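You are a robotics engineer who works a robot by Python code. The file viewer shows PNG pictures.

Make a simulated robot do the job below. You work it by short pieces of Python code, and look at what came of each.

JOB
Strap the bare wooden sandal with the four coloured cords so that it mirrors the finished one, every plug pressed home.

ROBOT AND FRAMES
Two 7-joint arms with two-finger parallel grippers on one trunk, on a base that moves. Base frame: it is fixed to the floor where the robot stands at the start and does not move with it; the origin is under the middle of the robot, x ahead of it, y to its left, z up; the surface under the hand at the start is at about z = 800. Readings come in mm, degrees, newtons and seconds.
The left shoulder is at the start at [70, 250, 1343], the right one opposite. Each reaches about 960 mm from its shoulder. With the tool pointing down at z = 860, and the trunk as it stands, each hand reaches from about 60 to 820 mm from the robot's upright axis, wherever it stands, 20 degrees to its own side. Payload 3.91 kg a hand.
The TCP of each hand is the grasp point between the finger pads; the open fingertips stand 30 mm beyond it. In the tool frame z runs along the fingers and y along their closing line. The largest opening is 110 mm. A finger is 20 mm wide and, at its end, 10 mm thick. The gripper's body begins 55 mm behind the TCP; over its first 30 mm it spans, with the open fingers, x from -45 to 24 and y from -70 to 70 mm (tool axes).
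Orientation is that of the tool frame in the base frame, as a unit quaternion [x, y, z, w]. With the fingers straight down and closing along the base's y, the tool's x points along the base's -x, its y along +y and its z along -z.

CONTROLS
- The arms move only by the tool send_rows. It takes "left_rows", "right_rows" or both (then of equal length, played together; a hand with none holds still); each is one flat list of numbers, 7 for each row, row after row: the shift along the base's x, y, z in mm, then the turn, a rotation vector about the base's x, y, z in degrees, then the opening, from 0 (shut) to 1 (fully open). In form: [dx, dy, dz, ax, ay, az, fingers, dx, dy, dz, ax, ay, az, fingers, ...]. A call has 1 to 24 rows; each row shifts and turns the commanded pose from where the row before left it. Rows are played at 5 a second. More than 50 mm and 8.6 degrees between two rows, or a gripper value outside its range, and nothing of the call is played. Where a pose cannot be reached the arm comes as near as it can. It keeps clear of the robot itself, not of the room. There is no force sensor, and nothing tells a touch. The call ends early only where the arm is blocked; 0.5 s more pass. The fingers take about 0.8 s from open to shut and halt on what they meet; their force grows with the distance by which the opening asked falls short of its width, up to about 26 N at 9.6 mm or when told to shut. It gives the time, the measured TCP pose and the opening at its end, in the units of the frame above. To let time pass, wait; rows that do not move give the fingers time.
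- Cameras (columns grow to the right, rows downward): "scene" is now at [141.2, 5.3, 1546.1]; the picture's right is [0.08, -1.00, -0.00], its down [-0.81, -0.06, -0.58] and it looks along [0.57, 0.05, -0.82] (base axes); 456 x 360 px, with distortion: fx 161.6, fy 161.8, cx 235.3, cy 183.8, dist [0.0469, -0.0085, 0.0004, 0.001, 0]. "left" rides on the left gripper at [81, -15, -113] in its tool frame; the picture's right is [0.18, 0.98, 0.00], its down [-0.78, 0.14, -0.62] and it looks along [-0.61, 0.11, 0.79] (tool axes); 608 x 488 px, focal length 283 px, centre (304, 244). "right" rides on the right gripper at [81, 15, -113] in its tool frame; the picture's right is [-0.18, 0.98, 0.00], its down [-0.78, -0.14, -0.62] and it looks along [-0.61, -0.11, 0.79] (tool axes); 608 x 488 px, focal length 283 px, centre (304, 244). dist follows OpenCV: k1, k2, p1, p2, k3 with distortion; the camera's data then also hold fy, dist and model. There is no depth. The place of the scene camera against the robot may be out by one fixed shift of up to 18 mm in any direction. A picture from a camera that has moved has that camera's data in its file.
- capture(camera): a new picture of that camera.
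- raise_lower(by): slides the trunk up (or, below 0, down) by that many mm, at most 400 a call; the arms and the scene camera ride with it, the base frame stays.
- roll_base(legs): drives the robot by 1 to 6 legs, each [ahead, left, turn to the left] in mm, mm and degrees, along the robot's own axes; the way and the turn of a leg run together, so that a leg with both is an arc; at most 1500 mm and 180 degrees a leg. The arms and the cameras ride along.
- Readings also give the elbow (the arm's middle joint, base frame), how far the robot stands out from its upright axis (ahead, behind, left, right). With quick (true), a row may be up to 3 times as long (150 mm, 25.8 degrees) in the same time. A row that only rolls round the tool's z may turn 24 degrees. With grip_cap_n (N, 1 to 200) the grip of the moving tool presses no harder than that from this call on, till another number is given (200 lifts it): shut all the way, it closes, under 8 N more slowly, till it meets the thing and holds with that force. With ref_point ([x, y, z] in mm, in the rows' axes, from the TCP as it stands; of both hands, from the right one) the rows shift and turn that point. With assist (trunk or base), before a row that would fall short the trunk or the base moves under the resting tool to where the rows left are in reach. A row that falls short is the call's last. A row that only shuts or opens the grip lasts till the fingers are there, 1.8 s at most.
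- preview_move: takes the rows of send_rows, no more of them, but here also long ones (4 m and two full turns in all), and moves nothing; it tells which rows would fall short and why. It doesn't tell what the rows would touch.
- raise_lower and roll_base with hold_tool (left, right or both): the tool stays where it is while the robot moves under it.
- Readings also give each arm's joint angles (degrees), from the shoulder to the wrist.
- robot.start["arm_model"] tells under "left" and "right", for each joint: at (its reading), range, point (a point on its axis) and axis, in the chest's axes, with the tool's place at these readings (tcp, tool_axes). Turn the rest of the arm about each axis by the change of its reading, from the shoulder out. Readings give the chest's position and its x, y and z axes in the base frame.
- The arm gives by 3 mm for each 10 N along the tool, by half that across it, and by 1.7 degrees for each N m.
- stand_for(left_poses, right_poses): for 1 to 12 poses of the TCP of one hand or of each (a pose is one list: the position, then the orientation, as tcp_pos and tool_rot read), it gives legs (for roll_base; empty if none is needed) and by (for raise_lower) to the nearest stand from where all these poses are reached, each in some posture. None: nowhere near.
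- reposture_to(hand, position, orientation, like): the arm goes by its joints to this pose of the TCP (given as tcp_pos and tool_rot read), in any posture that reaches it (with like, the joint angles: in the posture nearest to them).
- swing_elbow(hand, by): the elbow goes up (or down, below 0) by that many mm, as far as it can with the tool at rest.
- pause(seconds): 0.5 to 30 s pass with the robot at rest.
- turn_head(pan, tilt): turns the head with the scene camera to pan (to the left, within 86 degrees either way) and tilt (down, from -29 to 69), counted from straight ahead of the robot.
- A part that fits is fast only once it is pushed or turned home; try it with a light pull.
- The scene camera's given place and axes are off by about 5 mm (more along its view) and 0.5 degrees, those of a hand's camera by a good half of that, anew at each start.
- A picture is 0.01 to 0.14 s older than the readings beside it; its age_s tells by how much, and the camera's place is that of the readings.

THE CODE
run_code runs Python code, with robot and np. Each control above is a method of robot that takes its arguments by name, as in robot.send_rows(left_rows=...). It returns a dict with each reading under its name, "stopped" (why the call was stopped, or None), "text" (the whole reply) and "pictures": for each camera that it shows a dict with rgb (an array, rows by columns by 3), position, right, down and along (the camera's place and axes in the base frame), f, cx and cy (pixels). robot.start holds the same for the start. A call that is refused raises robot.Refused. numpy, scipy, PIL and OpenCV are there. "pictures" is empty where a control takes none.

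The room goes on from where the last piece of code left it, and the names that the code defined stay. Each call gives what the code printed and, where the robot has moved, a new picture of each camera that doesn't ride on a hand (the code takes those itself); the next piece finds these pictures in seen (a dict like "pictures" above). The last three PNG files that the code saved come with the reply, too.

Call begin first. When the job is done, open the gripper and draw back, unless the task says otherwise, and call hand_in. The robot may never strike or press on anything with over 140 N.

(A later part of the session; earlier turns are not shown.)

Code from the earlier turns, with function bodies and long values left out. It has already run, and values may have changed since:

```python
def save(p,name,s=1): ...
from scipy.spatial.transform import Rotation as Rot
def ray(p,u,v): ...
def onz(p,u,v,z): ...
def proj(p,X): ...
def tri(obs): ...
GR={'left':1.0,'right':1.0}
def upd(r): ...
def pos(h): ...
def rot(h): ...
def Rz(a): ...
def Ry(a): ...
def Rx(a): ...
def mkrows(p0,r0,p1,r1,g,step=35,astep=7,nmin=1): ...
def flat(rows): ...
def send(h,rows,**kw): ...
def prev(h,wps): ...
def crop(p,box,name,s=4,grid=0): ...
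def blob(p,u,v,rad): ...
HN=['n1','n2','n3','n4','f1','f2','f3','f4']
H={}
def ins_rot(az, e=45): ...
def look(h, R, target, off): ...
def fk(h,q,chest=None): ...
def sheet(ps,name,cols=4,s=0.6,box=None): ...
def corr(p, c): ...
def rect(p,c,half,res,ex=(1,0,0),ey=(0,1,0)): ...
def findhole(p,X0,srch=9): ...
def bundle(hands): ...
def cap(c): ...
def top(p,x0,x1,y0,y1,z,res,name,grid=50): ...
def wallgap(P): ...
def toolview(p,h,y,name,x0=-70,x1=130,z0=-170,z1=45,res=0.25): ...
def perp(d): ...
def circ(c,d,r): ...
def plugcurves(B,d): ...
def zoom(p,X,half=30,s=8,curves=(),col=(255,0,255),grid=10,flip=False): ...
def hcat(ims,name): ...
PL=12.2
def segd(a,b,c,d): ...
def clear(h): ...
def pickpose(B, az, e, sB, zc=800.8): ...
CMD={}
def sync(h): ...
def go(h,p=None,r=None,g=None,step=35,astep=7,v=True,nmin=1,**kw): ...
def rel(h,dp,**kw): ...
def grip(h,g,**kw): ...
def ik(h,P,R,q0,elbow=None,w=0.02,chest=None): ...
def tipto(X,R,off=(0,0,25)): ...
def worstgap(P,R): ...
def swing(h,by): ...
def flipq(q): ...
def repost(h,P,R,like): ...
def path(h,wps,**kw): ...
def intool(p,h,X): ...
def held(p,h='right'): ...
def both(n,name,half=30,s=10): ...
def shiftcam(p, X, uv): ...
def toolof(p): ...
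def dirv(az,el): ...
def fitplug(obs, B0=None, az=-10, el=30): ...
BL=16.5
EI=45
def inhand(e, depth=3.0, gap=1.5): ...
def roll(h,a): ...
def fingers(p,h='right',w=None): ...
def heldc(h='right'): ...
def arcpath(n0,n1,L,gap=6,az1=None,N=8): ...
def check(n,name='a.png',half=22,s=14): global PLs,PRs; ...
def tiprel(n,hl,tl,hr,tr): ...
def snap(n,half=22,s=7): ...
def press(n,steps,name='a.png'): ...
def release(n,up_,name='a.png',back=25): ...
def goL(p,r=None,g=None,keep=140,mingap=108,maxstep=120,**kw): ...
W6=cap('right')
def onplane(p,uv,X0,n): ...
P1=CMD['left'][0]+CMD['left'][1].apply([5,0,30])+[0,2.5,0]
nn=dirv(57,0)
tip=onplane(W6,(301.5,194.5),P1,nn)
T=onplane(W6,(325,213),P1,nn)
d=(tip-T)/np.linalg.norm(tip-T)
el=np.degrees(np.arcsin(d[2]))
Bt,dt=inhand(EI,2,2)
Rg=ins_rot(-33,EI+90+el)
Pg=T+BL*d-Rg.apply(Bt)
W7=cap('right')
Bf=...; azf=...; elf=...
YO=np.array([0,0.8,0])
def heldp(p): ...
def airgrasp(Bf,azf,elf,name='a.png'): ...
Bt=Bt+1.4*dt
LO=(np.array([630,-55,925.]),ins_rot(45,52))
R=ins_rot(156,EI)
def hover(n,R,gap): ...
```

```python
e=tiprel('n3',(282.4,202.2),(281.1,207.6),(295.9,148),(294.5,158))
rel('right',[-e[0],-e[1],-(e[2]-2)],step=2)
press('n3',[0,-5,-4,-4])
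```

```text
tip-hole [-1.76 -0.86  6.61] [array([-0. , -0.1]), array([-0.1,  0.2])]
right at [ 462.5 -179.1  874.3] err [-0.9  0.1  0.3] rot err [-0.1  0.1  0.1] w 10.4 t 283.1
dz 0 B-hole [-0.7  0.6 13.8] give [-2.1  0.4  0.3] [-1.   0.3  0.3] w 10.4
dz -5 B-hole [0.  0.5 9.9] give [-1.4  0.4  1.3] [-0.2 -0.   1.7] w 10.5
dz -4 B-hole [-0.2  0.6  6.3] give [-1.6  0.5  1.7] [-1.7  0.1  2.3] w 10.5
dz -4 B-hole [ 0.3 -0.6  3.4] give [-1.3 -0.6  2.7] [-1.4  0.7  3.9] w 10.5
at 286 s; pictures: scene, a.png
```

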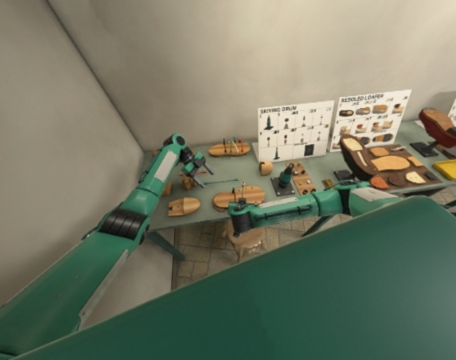

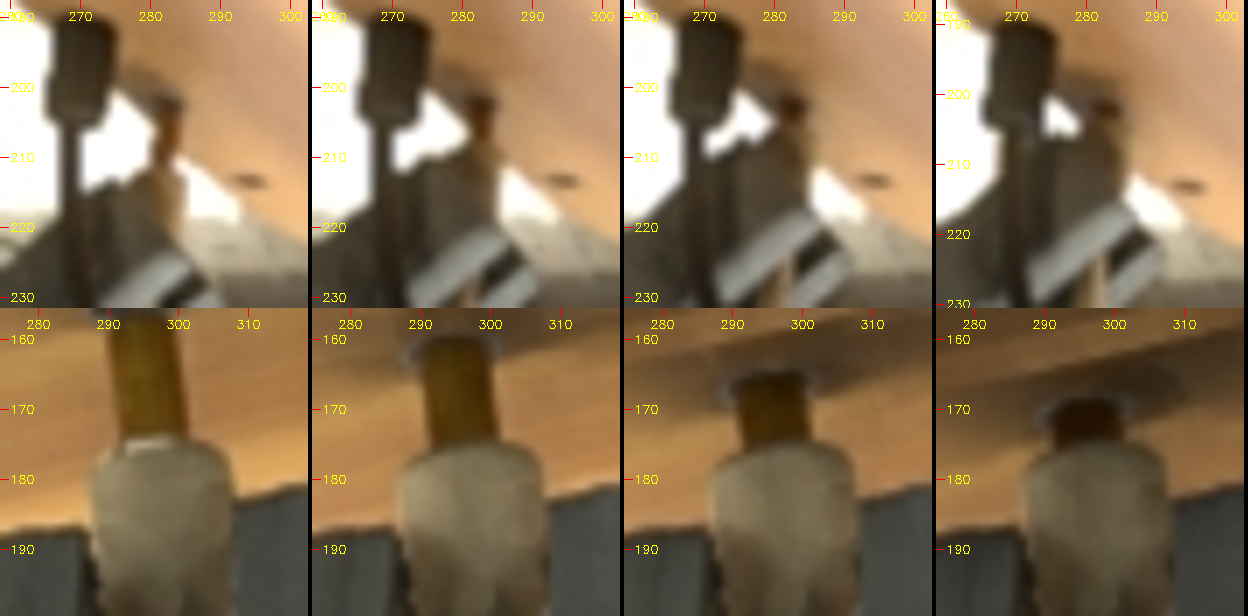

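```python
press('n3',[-3,-2,-2,-1.5])
```

```text
dz -3 B-hole [-0.6  1.   0.2] give [-2.2  1.1  2.5] [-1.1  0.6  2.4] w 10.5
dz -2 B-hole [ 0.4 -0.7  0.5] give [-1.3 -0.7  4.8] [-1.1  0.6  4.5] w 10.5
dz -2 B-hole [ 0.6 -0.3 -1.9] give [-1.1 -0.2  4.3] [-1.3  0.1  5.7] w 10.4
dz -1.5 B-hole [-0.2  0.3 -0.8] give [-2.   0.4  6.9] [-1.3  0.2  6.7] w 10.4
at 288 s; pictures: scene, a.png
```

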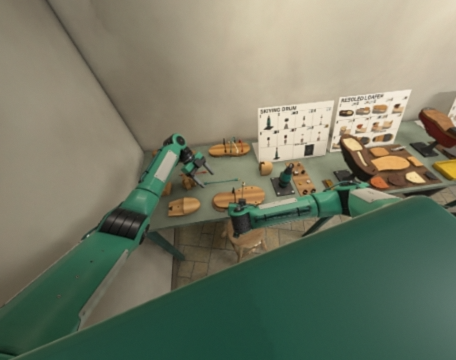

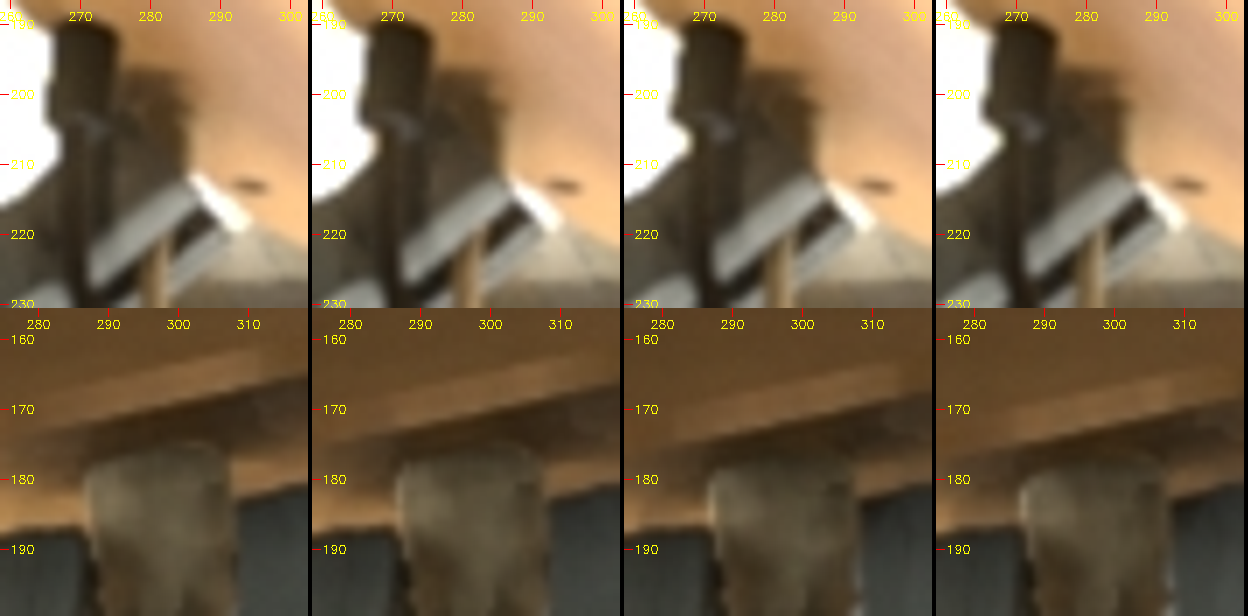

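```python
pr,pl=release('n3',6)
path('right',[([400,-160,930],ins_rot(156,40))])
go('right',[400,-160,960],ins_rot(156,35),g=0.8)
LV=(np.array([670,-55,980.]),ins_rot(52,40))
goL(*LV)
A5=cap('right');A6=cap('left');save(A5,'b.png',1.5);save(A6,'c.png',1.5)
```

```text
right at [ 461.7 -178.8  859.2] err [-1.7  0.4  0.7] rot err [-0.2 -0.2  0.1] w 10.5 t 288.8
right at [ 446.9 -172.3  876.4] err [-0.3 -0.3  0.3] rot err [-0.1  0.1 -0. ] w 20.4 t 291.4
right at [ 400.4 -161.1  930.7] err [ 0.4 -1.1  0.7] rot err [0.  0.2 0.3] w 20.4 t 292.5
   {'elbow': array([ 250., -471., 1063.]), 'wrist': array([ 263., -101., 1055.]), 'drill_fore': 276, 'drill_hand': 303, 'wall': 884, 'q': [32.8, 36.4, -88.9, 127.4, -14.3, -108.7, 104.7]}
right at [ 399.2 -159.8  959.2] err [-0.8  0.2 -0.8] rot err [-0.1  0.3  0.4] w 88.1 t 293.2
left at [670.  -53.1 979.6] err [ 0.   1.9 -0.4] rot err [-0.1  0.4 -0.1] w 76.4 t 294.7
  L elbow [411.2, 188.0, 1137.7] gap 207 [56.6, -7.4, -28.1, 32.5, 67.8, -101.3, -103.1] [820.0, 290.0, 315.0, 535.0]
at 295 s; pictures: scene, a.png, b.png, c.png
```

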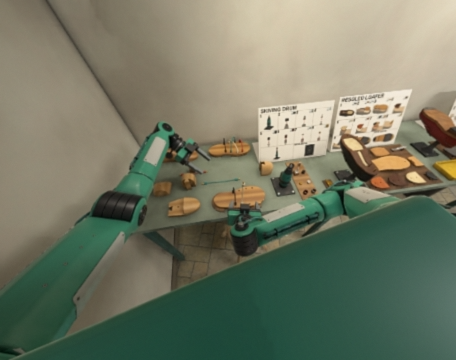

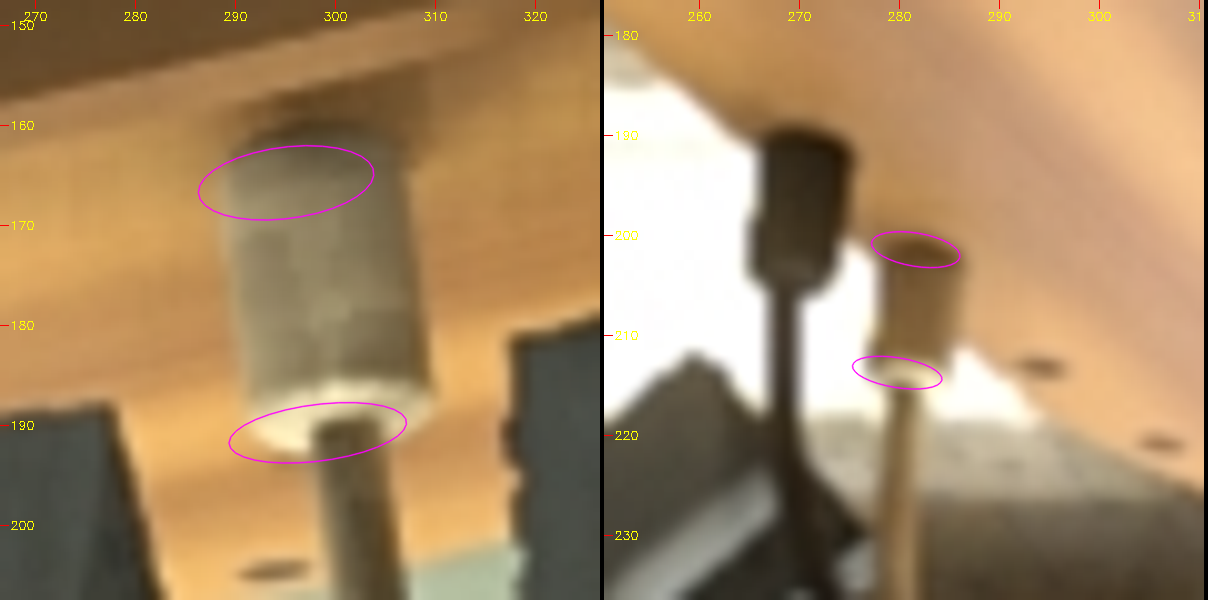

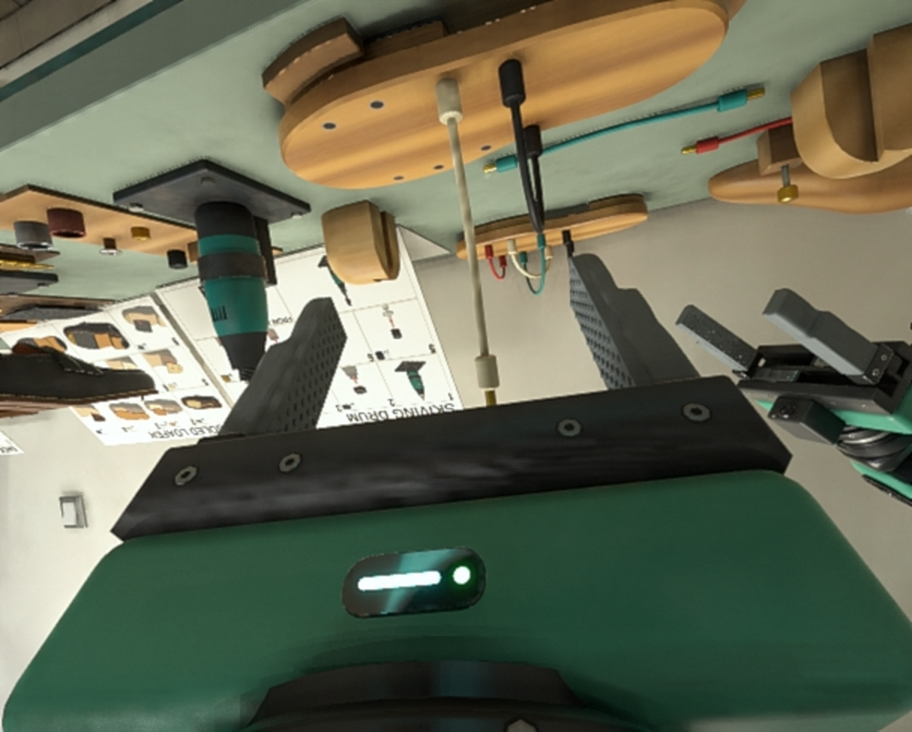

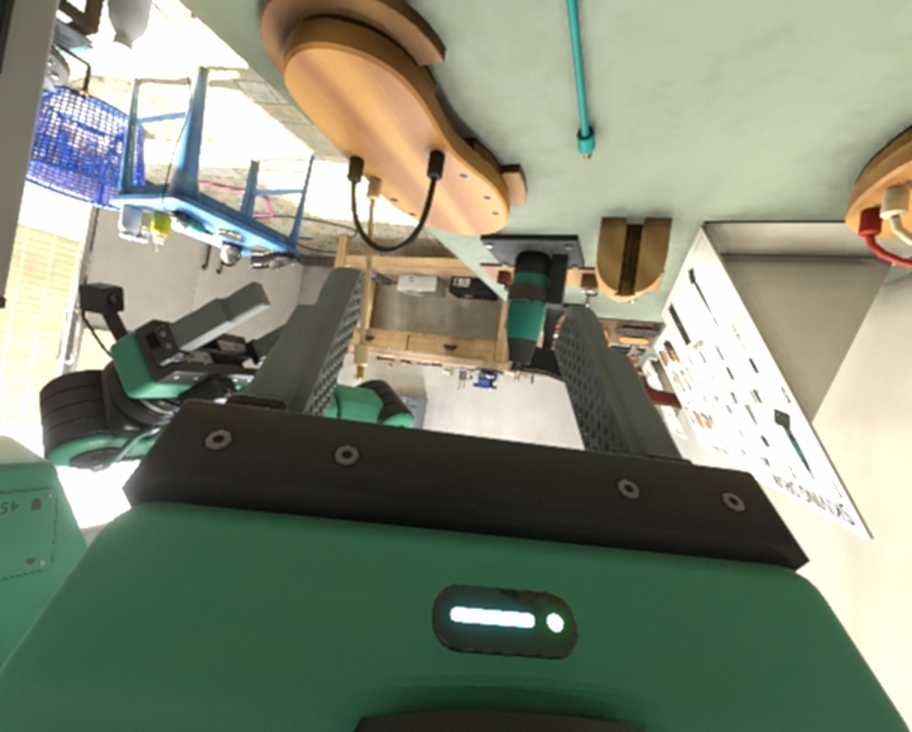

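```python
go('right',[400,-160,985],ins_rot(156,28))
A5=cap('right');A6=cap('left')
X=tri([(A6,240.5,237),(A5,*proj(A5,[480,-188,980]))])[0];print(X)
hcat([zoom(A5,X+[0,0,6],25,12,grid=5),zoom(A6,(240,241),20,15,grid=5)],'a.png')
```

```text
right at [ 400.7 -160.2  986.3] err [ 0.7 -0.2  1.3] rot err [0.1 0.2 0.3] w 88.1 t 295.6
[ 487.3 -191.6  979.2]
at 296 s; pictures: scene, a.png
```

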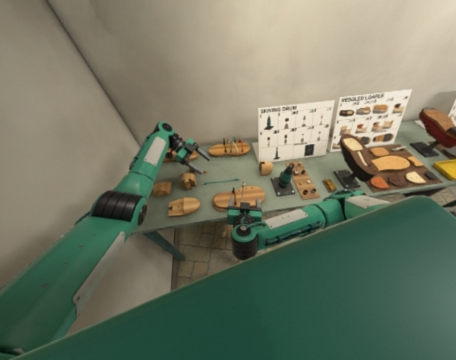

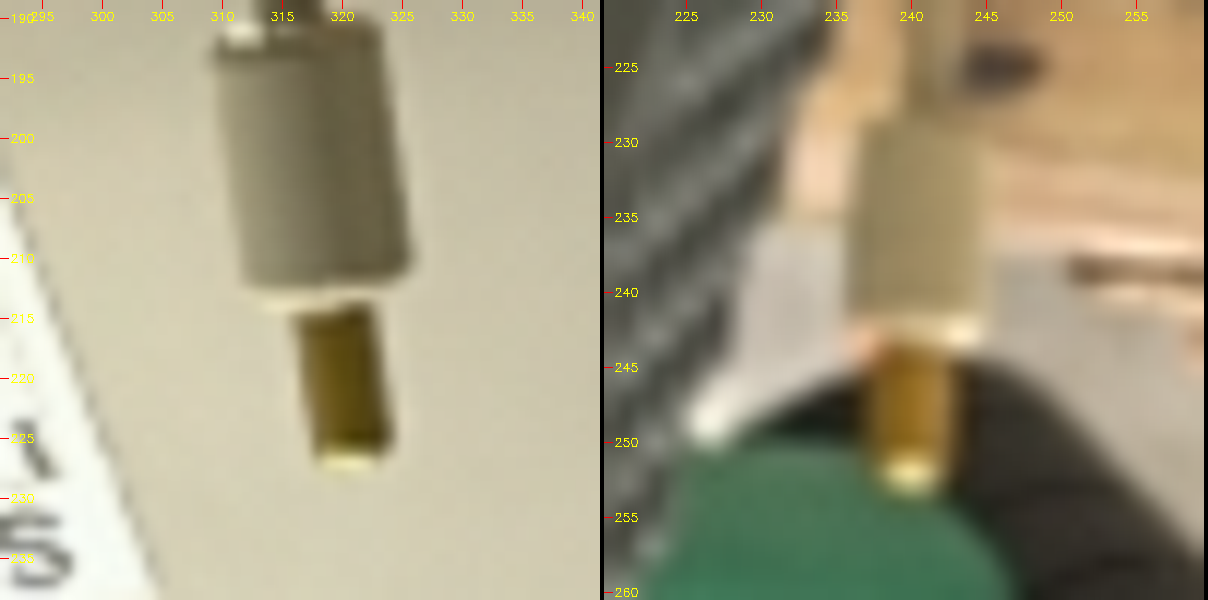

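```python
Bf,azf,elf=fitplug([(A5,(316,190.8),(319.1,212.8),(321,227)),(A6,(240.7,229),(240.3,243),(239.9,252.7))],az=-24,el=80)
df=dirv(azf,elf);print(df*100,Bf-H['n3'])
azh=-24;elh=np.degrees(np.arctan2(df[2],df@dirv(azh,0)));print(elh)
EI=42;Bt,dt=inhand(EI,2,2)
Rg=ins_rot(azh,EI+90+elh);Pg=Bf-Rg.apply(Bt+YO);print(Pg,Rg.apply([0,0,100]),'wrist',Pg+Rg.apply([0,0,-190]))
print(ik('right',Pg,Rg,np.array([40,38,-97,114,-47,-100,-70.]),np.array([250,-480,1060])))
Rh=ins_rot(azh,180)
print(prev('right',[([400,-160,985],Rh*Rz(180)),([400,-160,985],Rh*Rz(90)),([400,-160,985],Rh),(Pg+Rg.apply([0,0,-40]),Rg),(Pg,Rg)]))
```

```text
B [ 489.1 -190.9  984.6] az,el [-31.5  83.9] res [ 0.3  1.6 -0.1 -0.4 -0.  -0.2  0.2 -0.  -0.  -0.9 -0.1 -0.8]
[ 9.1 -5.6 99.4] [ 12.4  -5.  155.9]
83.93394327680717
[ 470.6 -181.8  957.1] [ 74.  -32.9  58.7] wrist [ 330.  -119.2  845.6]
(array([  30.9,   29.3,  -94.7,   89.3,  -86.3, -115. ,  -72.4]), 0.0, array([ 252.6, -428.6, 1034.3]))
every row is in reach
at 296 s; pictures: scene
```

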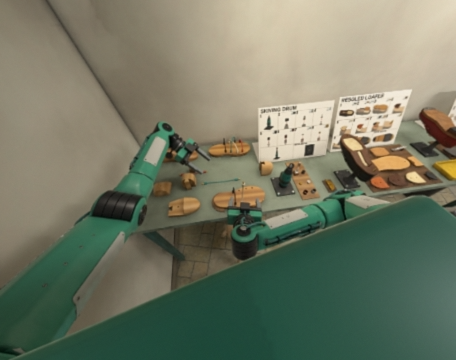

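```python
path('right',[([395,-158,985],Rh*Rz(180))])
GR['right']=0.33
roll('right',-180)
path('right',[(Pg+Rg.apply([0,0,-45]),Rg)],step=20)
path('right',[(Pg+Rg.apply([0,0,-25]),Rg)],step=10)
A7=cap('right');A8=cap('left')
hcat([zoom(p,Bf,30,10,plugcurves(Bf,df)+fingers(p),grid=5) for p in(A7,A8)],'a.png');save(A8,'b.png',1.5)
```

```text
right at [ 396. -157.  986.] err [1. 1. 1.] rot err [-0.1  0.   0.1] w 88.1 t 296.8
   {'elbow': array([ 181., -448., 1014.]), 'wrist': array([217., -80., 986.]), 'drill_fore': 332, 'drill_hand': 307, 'wall': 874, 'q': [18.6, 32.4, -85.6, 119.6, -68.9, -109.5, 91.3]}
rolled [6.8, 30.4, -72.6, 119.6, -75.3, -99.3, -92.4] [0.6 0.6 0.9]
right at [ 437.  -167.2  932.1] err [-0.3 -0.3  1.4] rot err [-0.3 -0.   0.2] w 36.4 t 301.1
   {'elbow': array([ 135., -401.,  978.]), 'wrist': array([ 291., -104.,  821.]), 'drill_fore': 353, 'drill_hand': 285, 'wall': 836, 'q': [9.3, 24.8, -69.6, 87.0, -106.2, -100.8, -70.4]}
right at [ 452.6 -174.5  941. ] err [ 0.5 -1.  -1.4] rot err [-0.1  0.2 -0.2] w 36.4 t 302.1
   {'elbow': array([ 142., -408.,  982.]), 'wrist': array([ 307., -112.,  832.]), 'drill_fore': 340, 'drill_hand': 273, 'wall': 841, 'q': [10.4, 25.8, -68.6, 88.3, -104.8, -99.0, -70.8]}
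at 302 s; pictures: scene, a.png, b.png
```

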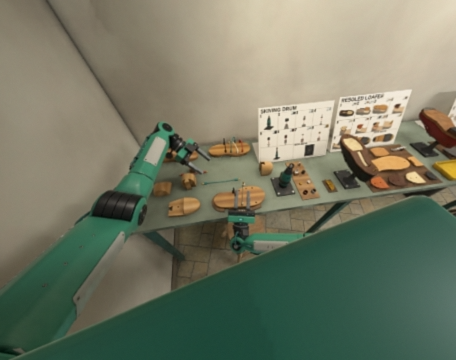

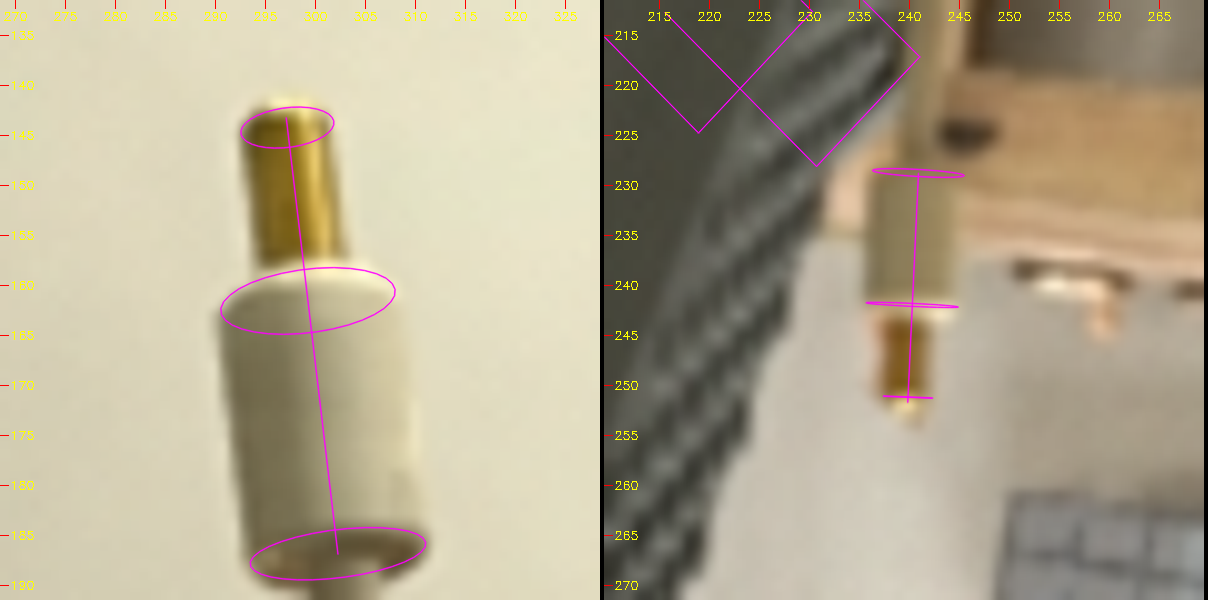

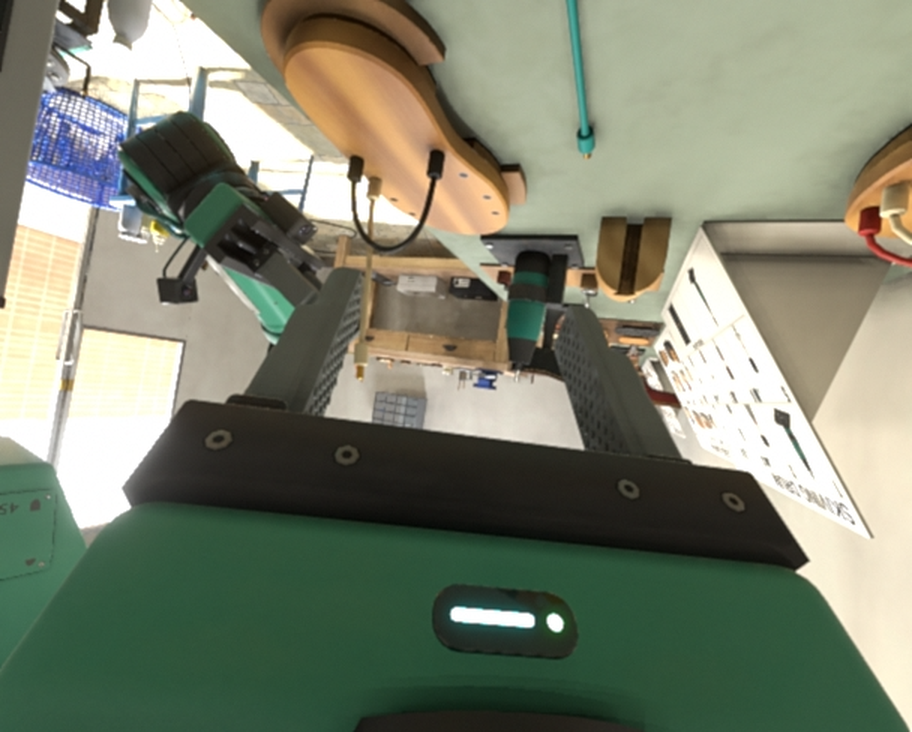

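```python
go('right',Pg+[0,0,0.7],Rg,step=8)
grip('right',0.16,v=False);grip('right',0)
p=cap('right');hcat([zoom(p,(298,188),32,9,heldp(p))],'a.png')
def path(h,wps,**kw):
    t=prev(h,wps)
    if 'every row' not in t: raise RuntimeError(t)
    for i,(P,R) in enumerate(wps):
        r=go(h,P,R,v=(i==len(wps)-1),**kw)
        if r['stopped'] or 'short' in r['text']: raise RuntimeError('stopped/short')
        c=clear(h)
        if c['drill_fore']<88: raise RuntimeError(('near drill',c))
    print('  ',clear(h))
wp=arcpath('n3','f2',123.6,az1=-24,N=10)
print(prev('right',wp))
path('right',wp[:5],step=20,astep=6)
A8=cap('left');save(A8,'b.png',1.5)
```

```text
right at [ 471.2 -183.5  957.6] err [ 0.6 -1.7 -0.2] rot err [-0.1  0.2 -0.2] w 36.4 t 303.3
right at [ 471.3 -183.6  957.5] err [ 0.7 -1.8 -0.3] rot err [-0.1  0.1 -0.1] w 10.6 t 304.6
  T [ 27.2 -14.8 122.6] chord 126 tip z 994 d [ 36.4 -16.2  91.7]
  T [ 42.4 -25.4 118.5] chord 128 tip z 985 d [ 59.8 -26.6  75.6]
  T [ 56.  -35.  111.8] chord 130 tip z 972 d [ 77.7 -34.6  52.6]
  T [ 67.5 -43.1 103. ] chord 130 tip z 955 d [ 88.5 -39.4  24.8]
  T [ 76.4 -49.5  92.3] chord 130 tip z 936 d [ 91.2 -40.6  -5.3]
  T [ 82.5 -54.   80.2] chord 127 tip z 915 d [ 85.6 -38.1 -34.9]
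  T [ 85.7 -56.5  66.6] chord 122 tip z 894 d [ 72.2 -32.1 -61.3]
  T [ 86.1 -57.2  51.5] chord 115 tip z 873 d [ 52.1 -23.2 -82.1]
  T [ 83.9 -56.1  35. ] chord 107 tip z 853 d [ 27.3 -12.2 -95.4]
  T [ 79.4 -53.4  18.2] chord 97 tip z 835 d [  -0.    0. -100.]
every row is in reach
right at [ 541.  -230.7  955.5] err [-1.1 -0.3 -0.3] rot err [-0.1  0.2  0.1] w 10.6 t 309.9
   {'elbow': array([ 181., -441., 1010.]), 'wrist': array([ 427., -181., 1107.]), 'drill_fore': 258, 'drill_hand': 210, 'wall': 867, 'q': [16.1, 30.3, -38.9, 117.4, -1.7, -93.0, -114.6]}
at 310 s; pictures: scene, a.png, b.png
```

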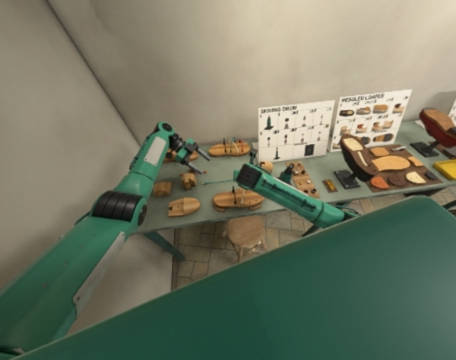

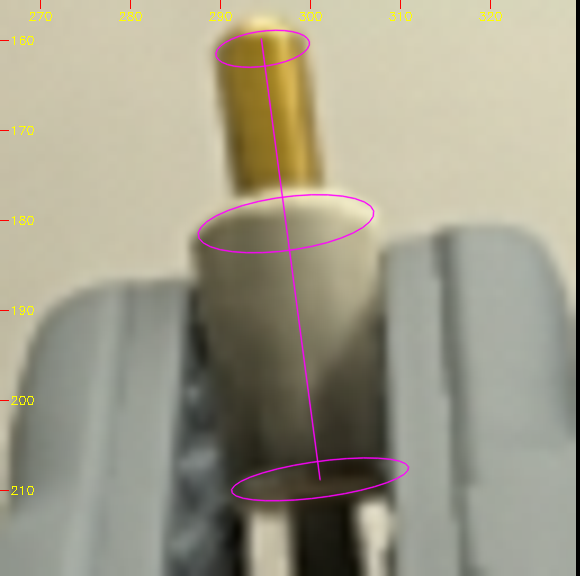

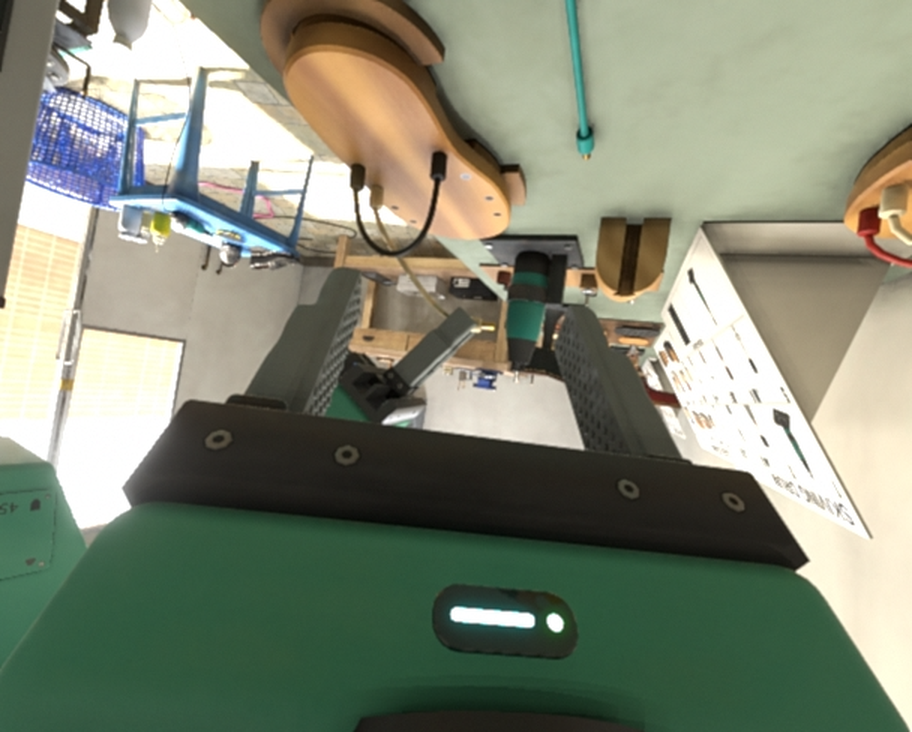

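```python
P,R=CMD['right'];T=P+R.apply(Bt-BL*dt);v=T-(H['n3']+[0,0,BL]);v/=np.linalg.norm(v)
rel('right',-20*v,step=2.5)
upd(robot.pause(seconds=0.5))
A9=cap('left');p=cap('right')
sheet([A6,A8,A9],'a.png',3,2.4,(170,0,370,240))
hcat([zoom(p,(298,188),32,9,heldp(p))],'b.png')
for n in HN:
    f0=findhole(A6,H[n]);f1=findhole(A9,H[n])
    if f0 and f1: print(n,f0[0],f1[0])
```

```text
right at [ 529.5 -223.5  939.8] err [-0.8 -0.7 -1.7] rot err [-0.  -0.   0.3] w 10.6 t 312.0
f2 [324.4 131.2] [324.3 131.4]
f3 [308.6 116.5] [308.5 116.8]
at 312 s; pictures: scene, a.png, b.png
```

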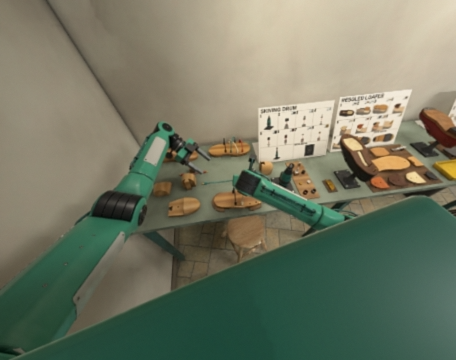

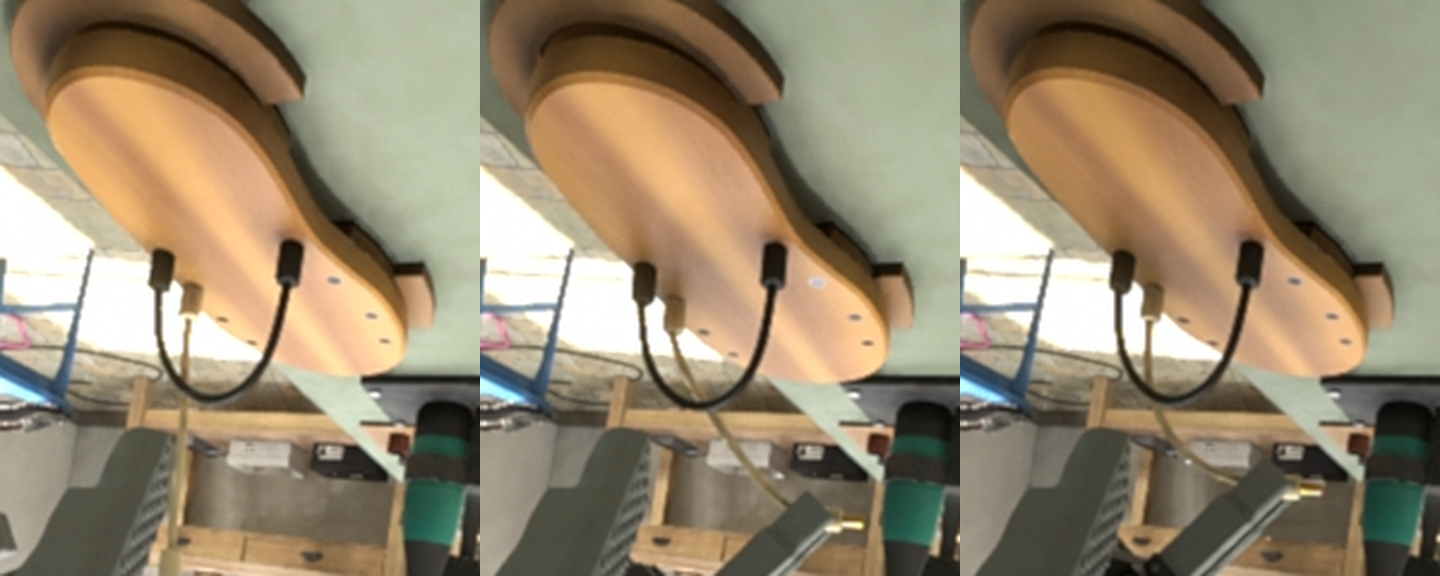

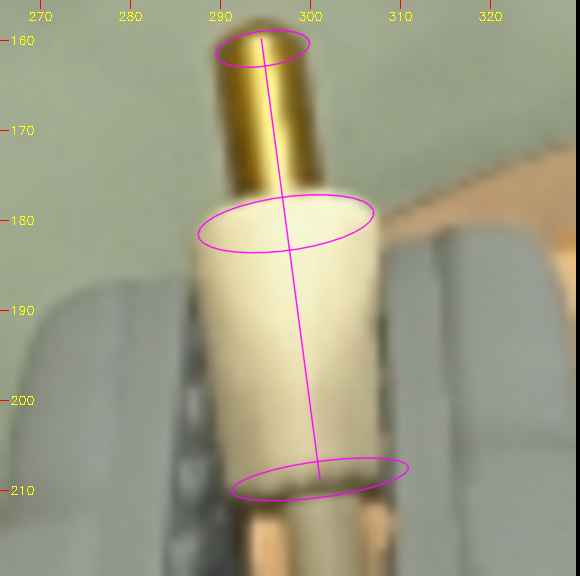

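```python
def arcpath(n0,n1,L,gap=6,az1=None,N=8):
    P0,R0_=CMD['right'];d0=R0_.apply(dt);T0=P0+R0_.apply(Bt)-BL*d0
    base=H[n0]+[0,0,BL];v=H[n1]-H[n0];azv=np.degrees(np.arctan2(v[1],v[0]))
    R1=ins_rot(azv if az1 is None else az1,EI);T1=H[n1]+[0,0,gap+PL+BL]
    th0=np.arccos(d0[2]);ch=lambda th:L*np.sin(th/2)/(th/2)
    c0,c1=np.linalg.norm(T0-base),np.linalg.norm(T1-base);u0,u1=(T0-base)/c0,(T1-base)/c1
    ax=np.cross(u0,u1);ang=np.arccos(u0@u1);ax/=np.linalg.norm(ax)
    rv=(R1*R0_.inv()).as_rotvec();out=[]
    for s in np.linspace(0,1,N+1)[1:]:
        th=th0+(np.pi-th0)*s;R=Rot.from_rotvec(rv*s)*R0_
        c=ch(th)+min(c0-ch(th0),0)*(1-s)+max(c0-ch(th0),0)*(1-s)**4+(c1-ch(np.pi))*s**3-3*np.sin(np.pi*s)
        T=base+c*Rot.from_rotvec(ax*ang*s).apply(u0)
        out.append((T+BL*R.apply(dt)-R.apply(Bt+YO*s),R))
        print('  T',T-base,'chord',round(c),'bend',round(np.degrees(th)),'tip z',round((T+(BL+PL)*R.apply(dt))[2]))
    return out
swing('right',150)
wp=arcpath('n3','f2',123.6,az1=-24,N=6)
path('right',wp[:3],step=20,astep=6)
A8=cap('left')
path('right',wp[3:],step=20,astep=6)
check('f2');sheet([A8,PLs],'b.png',2,2.4,(170,0,450,260))
```

```text
swing right [298.1, -519.7, 1158.3] 923 [50.1, 45.1, -85.7, 117.3, 15.1, -88.6, -78.8] [-1.5 -1.  -1.1]
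  T [ 67.1 -43.9  66.4] chord 104 bend 108 tip z 903
  T [ 68.7 -45.2  55.2] chord 99 bend 122 tip z 885
  T [ 70.1 -46.4  44.9] chord 95 bend 137 tip z 869
  T [ 72.  -48.   35.5] chord 93 bend 151 tip z 856
  T [ 74.9 -50.2  26.8] chord 94 bend 166 tip z 844
  T [ 79.4 -53.4  18.2] chord 97 bend 180 tip z 835
right at [ 549.5 -233.   911.6] err [-0.9  0.5  0. ] rot err [ 0.1 -0.1  0.1] w 10.6 t 317.6
   {'elbow': array([ 317., -512., 1166.]), 'wrist': array([ 559., -239., 1103.]), 'drill_fore': 184, 'drill_hand': 207, 'wall': 912, 'q': [53.3, 43.5, -75.3, 96.1, 67.0, -82.6, -105.5]}
right at [ 572.6 -245.7  875.9] err [ 0.1  0.  -0.5] rot err [ 0.2 -0.4 -0.1] w 10.6 t 320.9
   {'elbow': array([ 368., -418., 1134.]), 'wrist': array([ 697., -304., 1007.]), 'drill_fore': 123, 'drill_hand': 199, 'wall': 811, 'q': [53.7, 27.5, -70.3, 50.9, 97.8, -105.3, -134.9]}
hole px [322.3 132.3] [296.2 152.3] tip px [321.6 136.6] [294.5 159.8] model tip [0.3 0.7 6. ] [-0.   1.7  3.9]
at 321 s; pictures: scene, a.png, b.png
```

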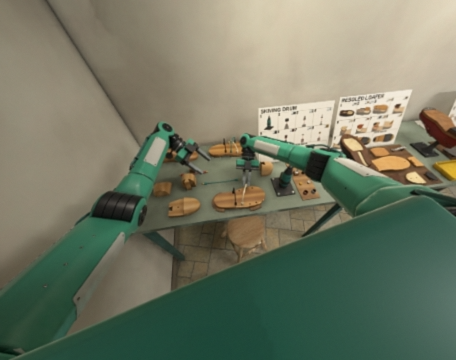

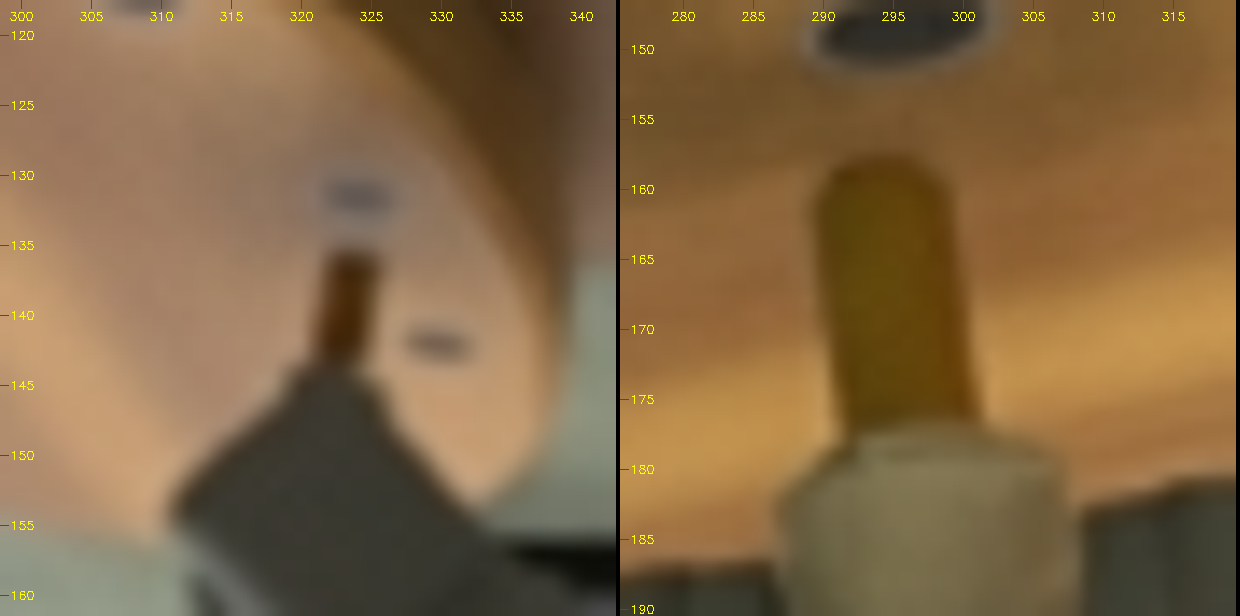

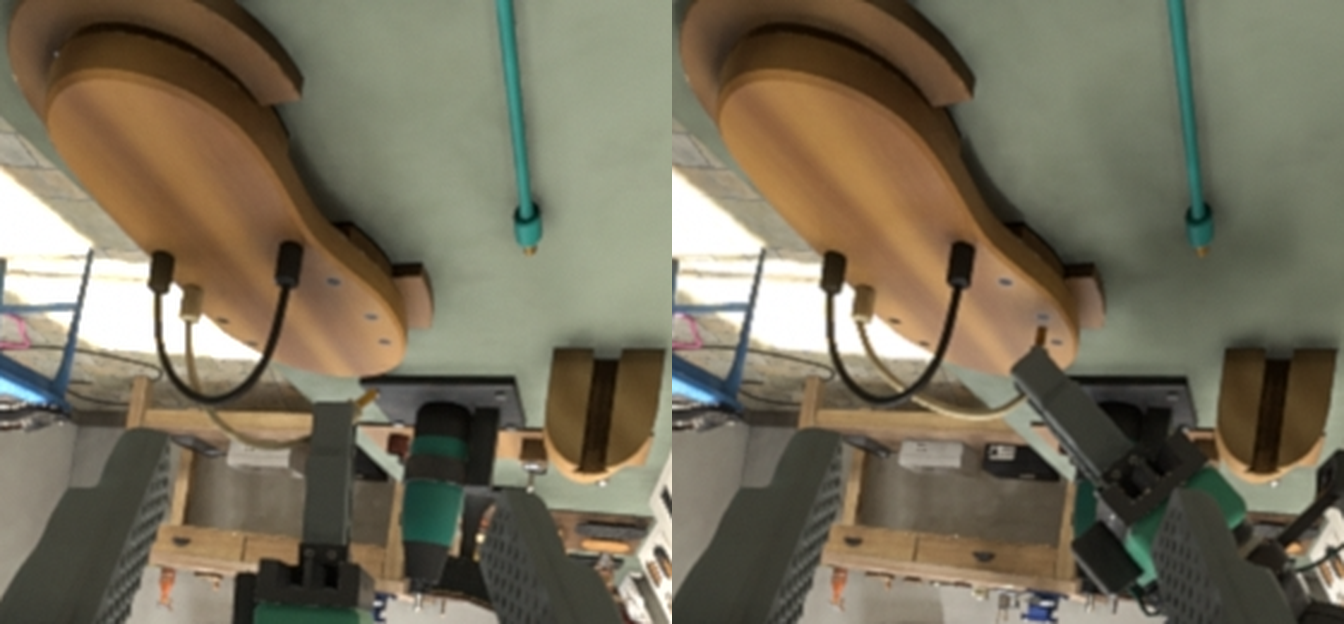

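```python
e=tiprel('f2',(324.1,131.6),(323.7,136.1),(294.8,148.7),(294.1,159.3))
rel('right',[-e[0],-e[1],-(e[2]-2)],step=2)
press('f2',[0,-5,-4,-4])
```

```text
tip-hole [0.88 0.79 6.3 ] [array([ 0., -0.]), array([0. , 0.1])]
right at [ 570.9 -246.9  871.7] err [-0.7 -0.4 -0.4] rot err [ 0.4  0.2 -0.1] w 10.6 t 322.5
dz 0 B-hole [-2.5  0.7 11.9] give [-1.8  0.6 -2. ] [-0.8 -0.5 -0.5] w 10.6
dz -5 B-hole [-1.4  0.2  7.5] give [-0.7  0.  -1.5] [ 0.1 -0.2  0. ] w 10.6
dz -4 B-hole [-1.   1.3  5.6] give [-0.4  1.3  0.7] [-0.8 -0.4  0.7] w 10.6
dz -4 B-hole [-1.7  1.9  3.9] give [-0.9  1.8  2.9] [ 0.  -1.5  3.1] w 10.6
at 325 s; pictures: scene, a.png
```

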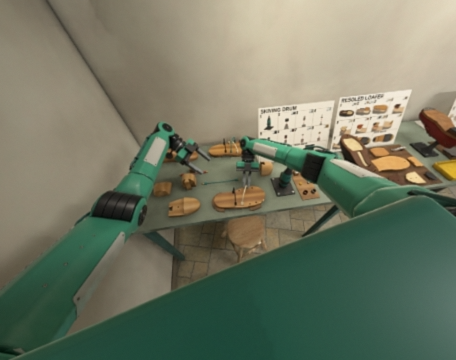

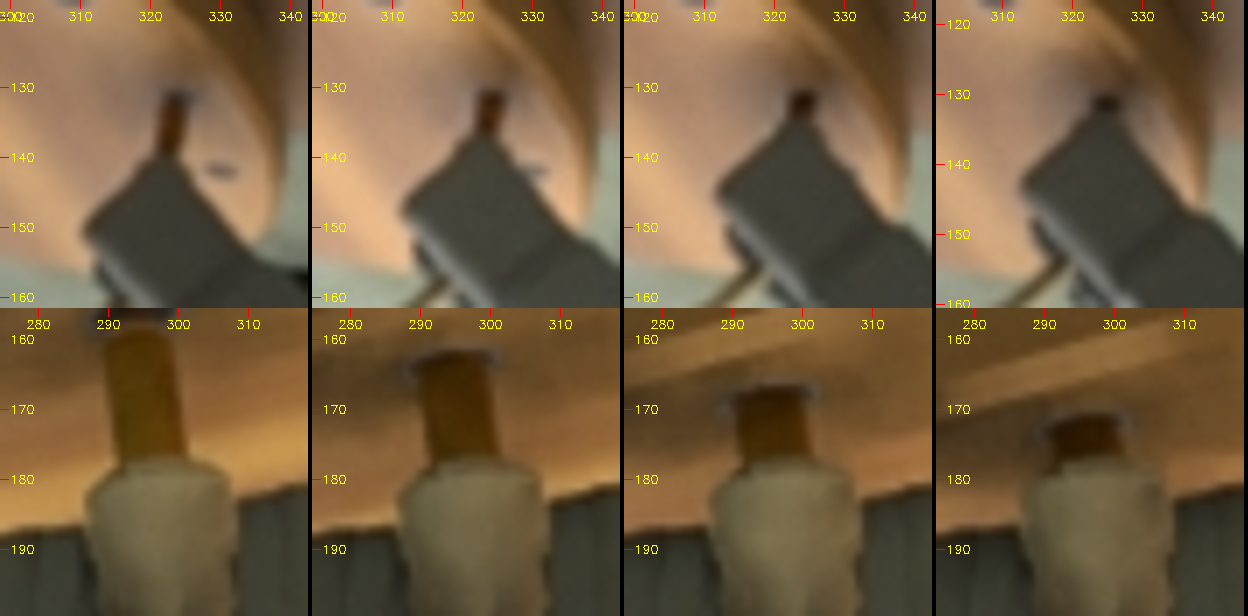

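```python
press('f2',[-3,-2,-2,-2])
```

```text
dz -3 B-hole [-0.6  1.8 -0.1] give [0.2 1.6 1.8] [ 0.  -0.1  2.5] w 10.6
dz -2 B-hole [-1.2  1.8 -0.7] give [-0.4  1.7  3.2] [ 0.8 -0.3  3.9] w 10.6
dz -2 B-hole [-1.4  1.1 -2.1] give [-0.5  0.9  3.7] [ 0.9 -0.3  5.8] w 10.6
dz -2 B-hole [-1.5  1.3 -2. ] give [-0.6  1.1  5.8] [ 1.1 -0.4  7.7] w 10.6
at 327 s; pictures: scene, a.png
```

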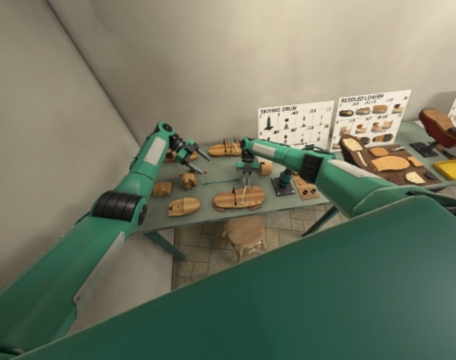

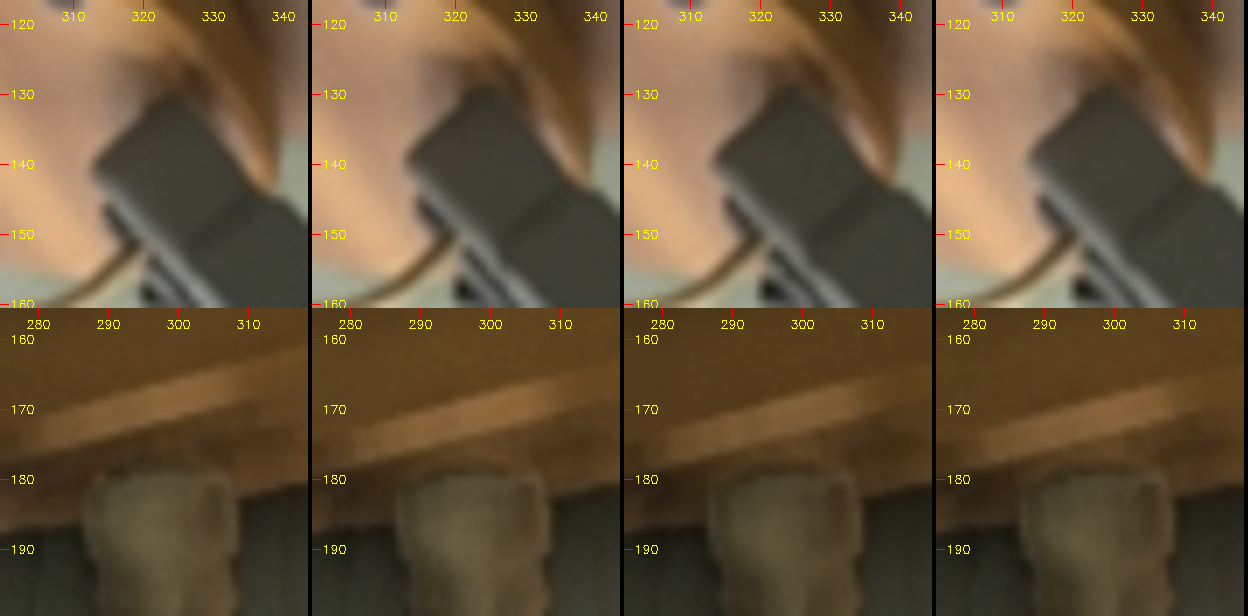

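```python
pr,pl=release('f2',7)
path('right',[([630,-265,930],CMD['right'][1]),([640,-250,990],ins_rot(-40,80))])
T1=cap('right');save(T1,'b.png',1.5)
for B,az in(([679,-41],79),([642,-225],-101)):
    P,R=pickpose(np.array(B+[805.6]),az,50,14.2)
    for j7 in(-100,0,140):
        print(az,P,ik('right',P,R,np.array([55,35,-80,70,90,-50,j7]),np.array([380,-430,1150])))
```

```text
right at [ 572.5 -246.6  858. ] err [ 0.9 -0.1  0.9] rot err [0.2 0.5 0.1] w 10.6 t 327.6
right at [ 587.7 -253.2  872.3] err [-0.9  0.9 -1.5] rot err [ 0.  -0.1 -0. ] w 20.5 t 329.4
right at [ 638.5 -250.1  988.8] err [-1.5 -0.1 -1.2] rot err [ 0.1 -0.2  0.1] w 20.5 t 332.2
   {'elbow': array([ 362., -489., 1206.]), 'wrist': array([ 660., -270., 1181.]), 'drill_fore': 225, 'drill_hand': 226, 'wall': 882, 'q': [63.7, 39.3, -72.5, 81.2, 79.7, -88.7, -101.4]}
79 [673.1 -71.2 827.7] (array([ 57.9,  24. , -95.1,  56.5, -43.8,  34.1, -86.9]), 0.0, array([ 386.4, -395.2, 1143.1]))
79 [673.1 -71.2 827.7] (array([ 57.8,  24. , -94.8,  56.5, 135.8, -34.2,  93.3]), 0.0, array([ 386. , -395.2, 1142.6]))
79 [673.1 -71.2 827.7] (array([ 57.7,  24. , -94.7,  56.5, 135.7, -34.2,  93.3]), 0.0, array([ 385.9, -395.2, 1142.4]))
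-101 [ 647.9 -194.8  827.7] (array([  57.4,    0.9,  -91.4,   34. ,   40.8, -102.3,  -36.5]), 0.2, array([ 407.7, -237.3, 1126.9]))
-101 [ 647.9 -194.8  827.7] (array([  57.4,    0.9,  -91.5,   34. ,   40.8, -102.3,  -36.5]), 0.2, array([ 407.7, -237.3, 1127. ]))
-101 [ 647.9 -194.8  827.7] (array([ 43.9,  -5.4, -38.8,  33.9, 164. , 105.8, 127.2]), 0.1, array([ 357.1, -200.6, 1067.7]))
at 332 s; pictures: scene, a.png, b.png
```

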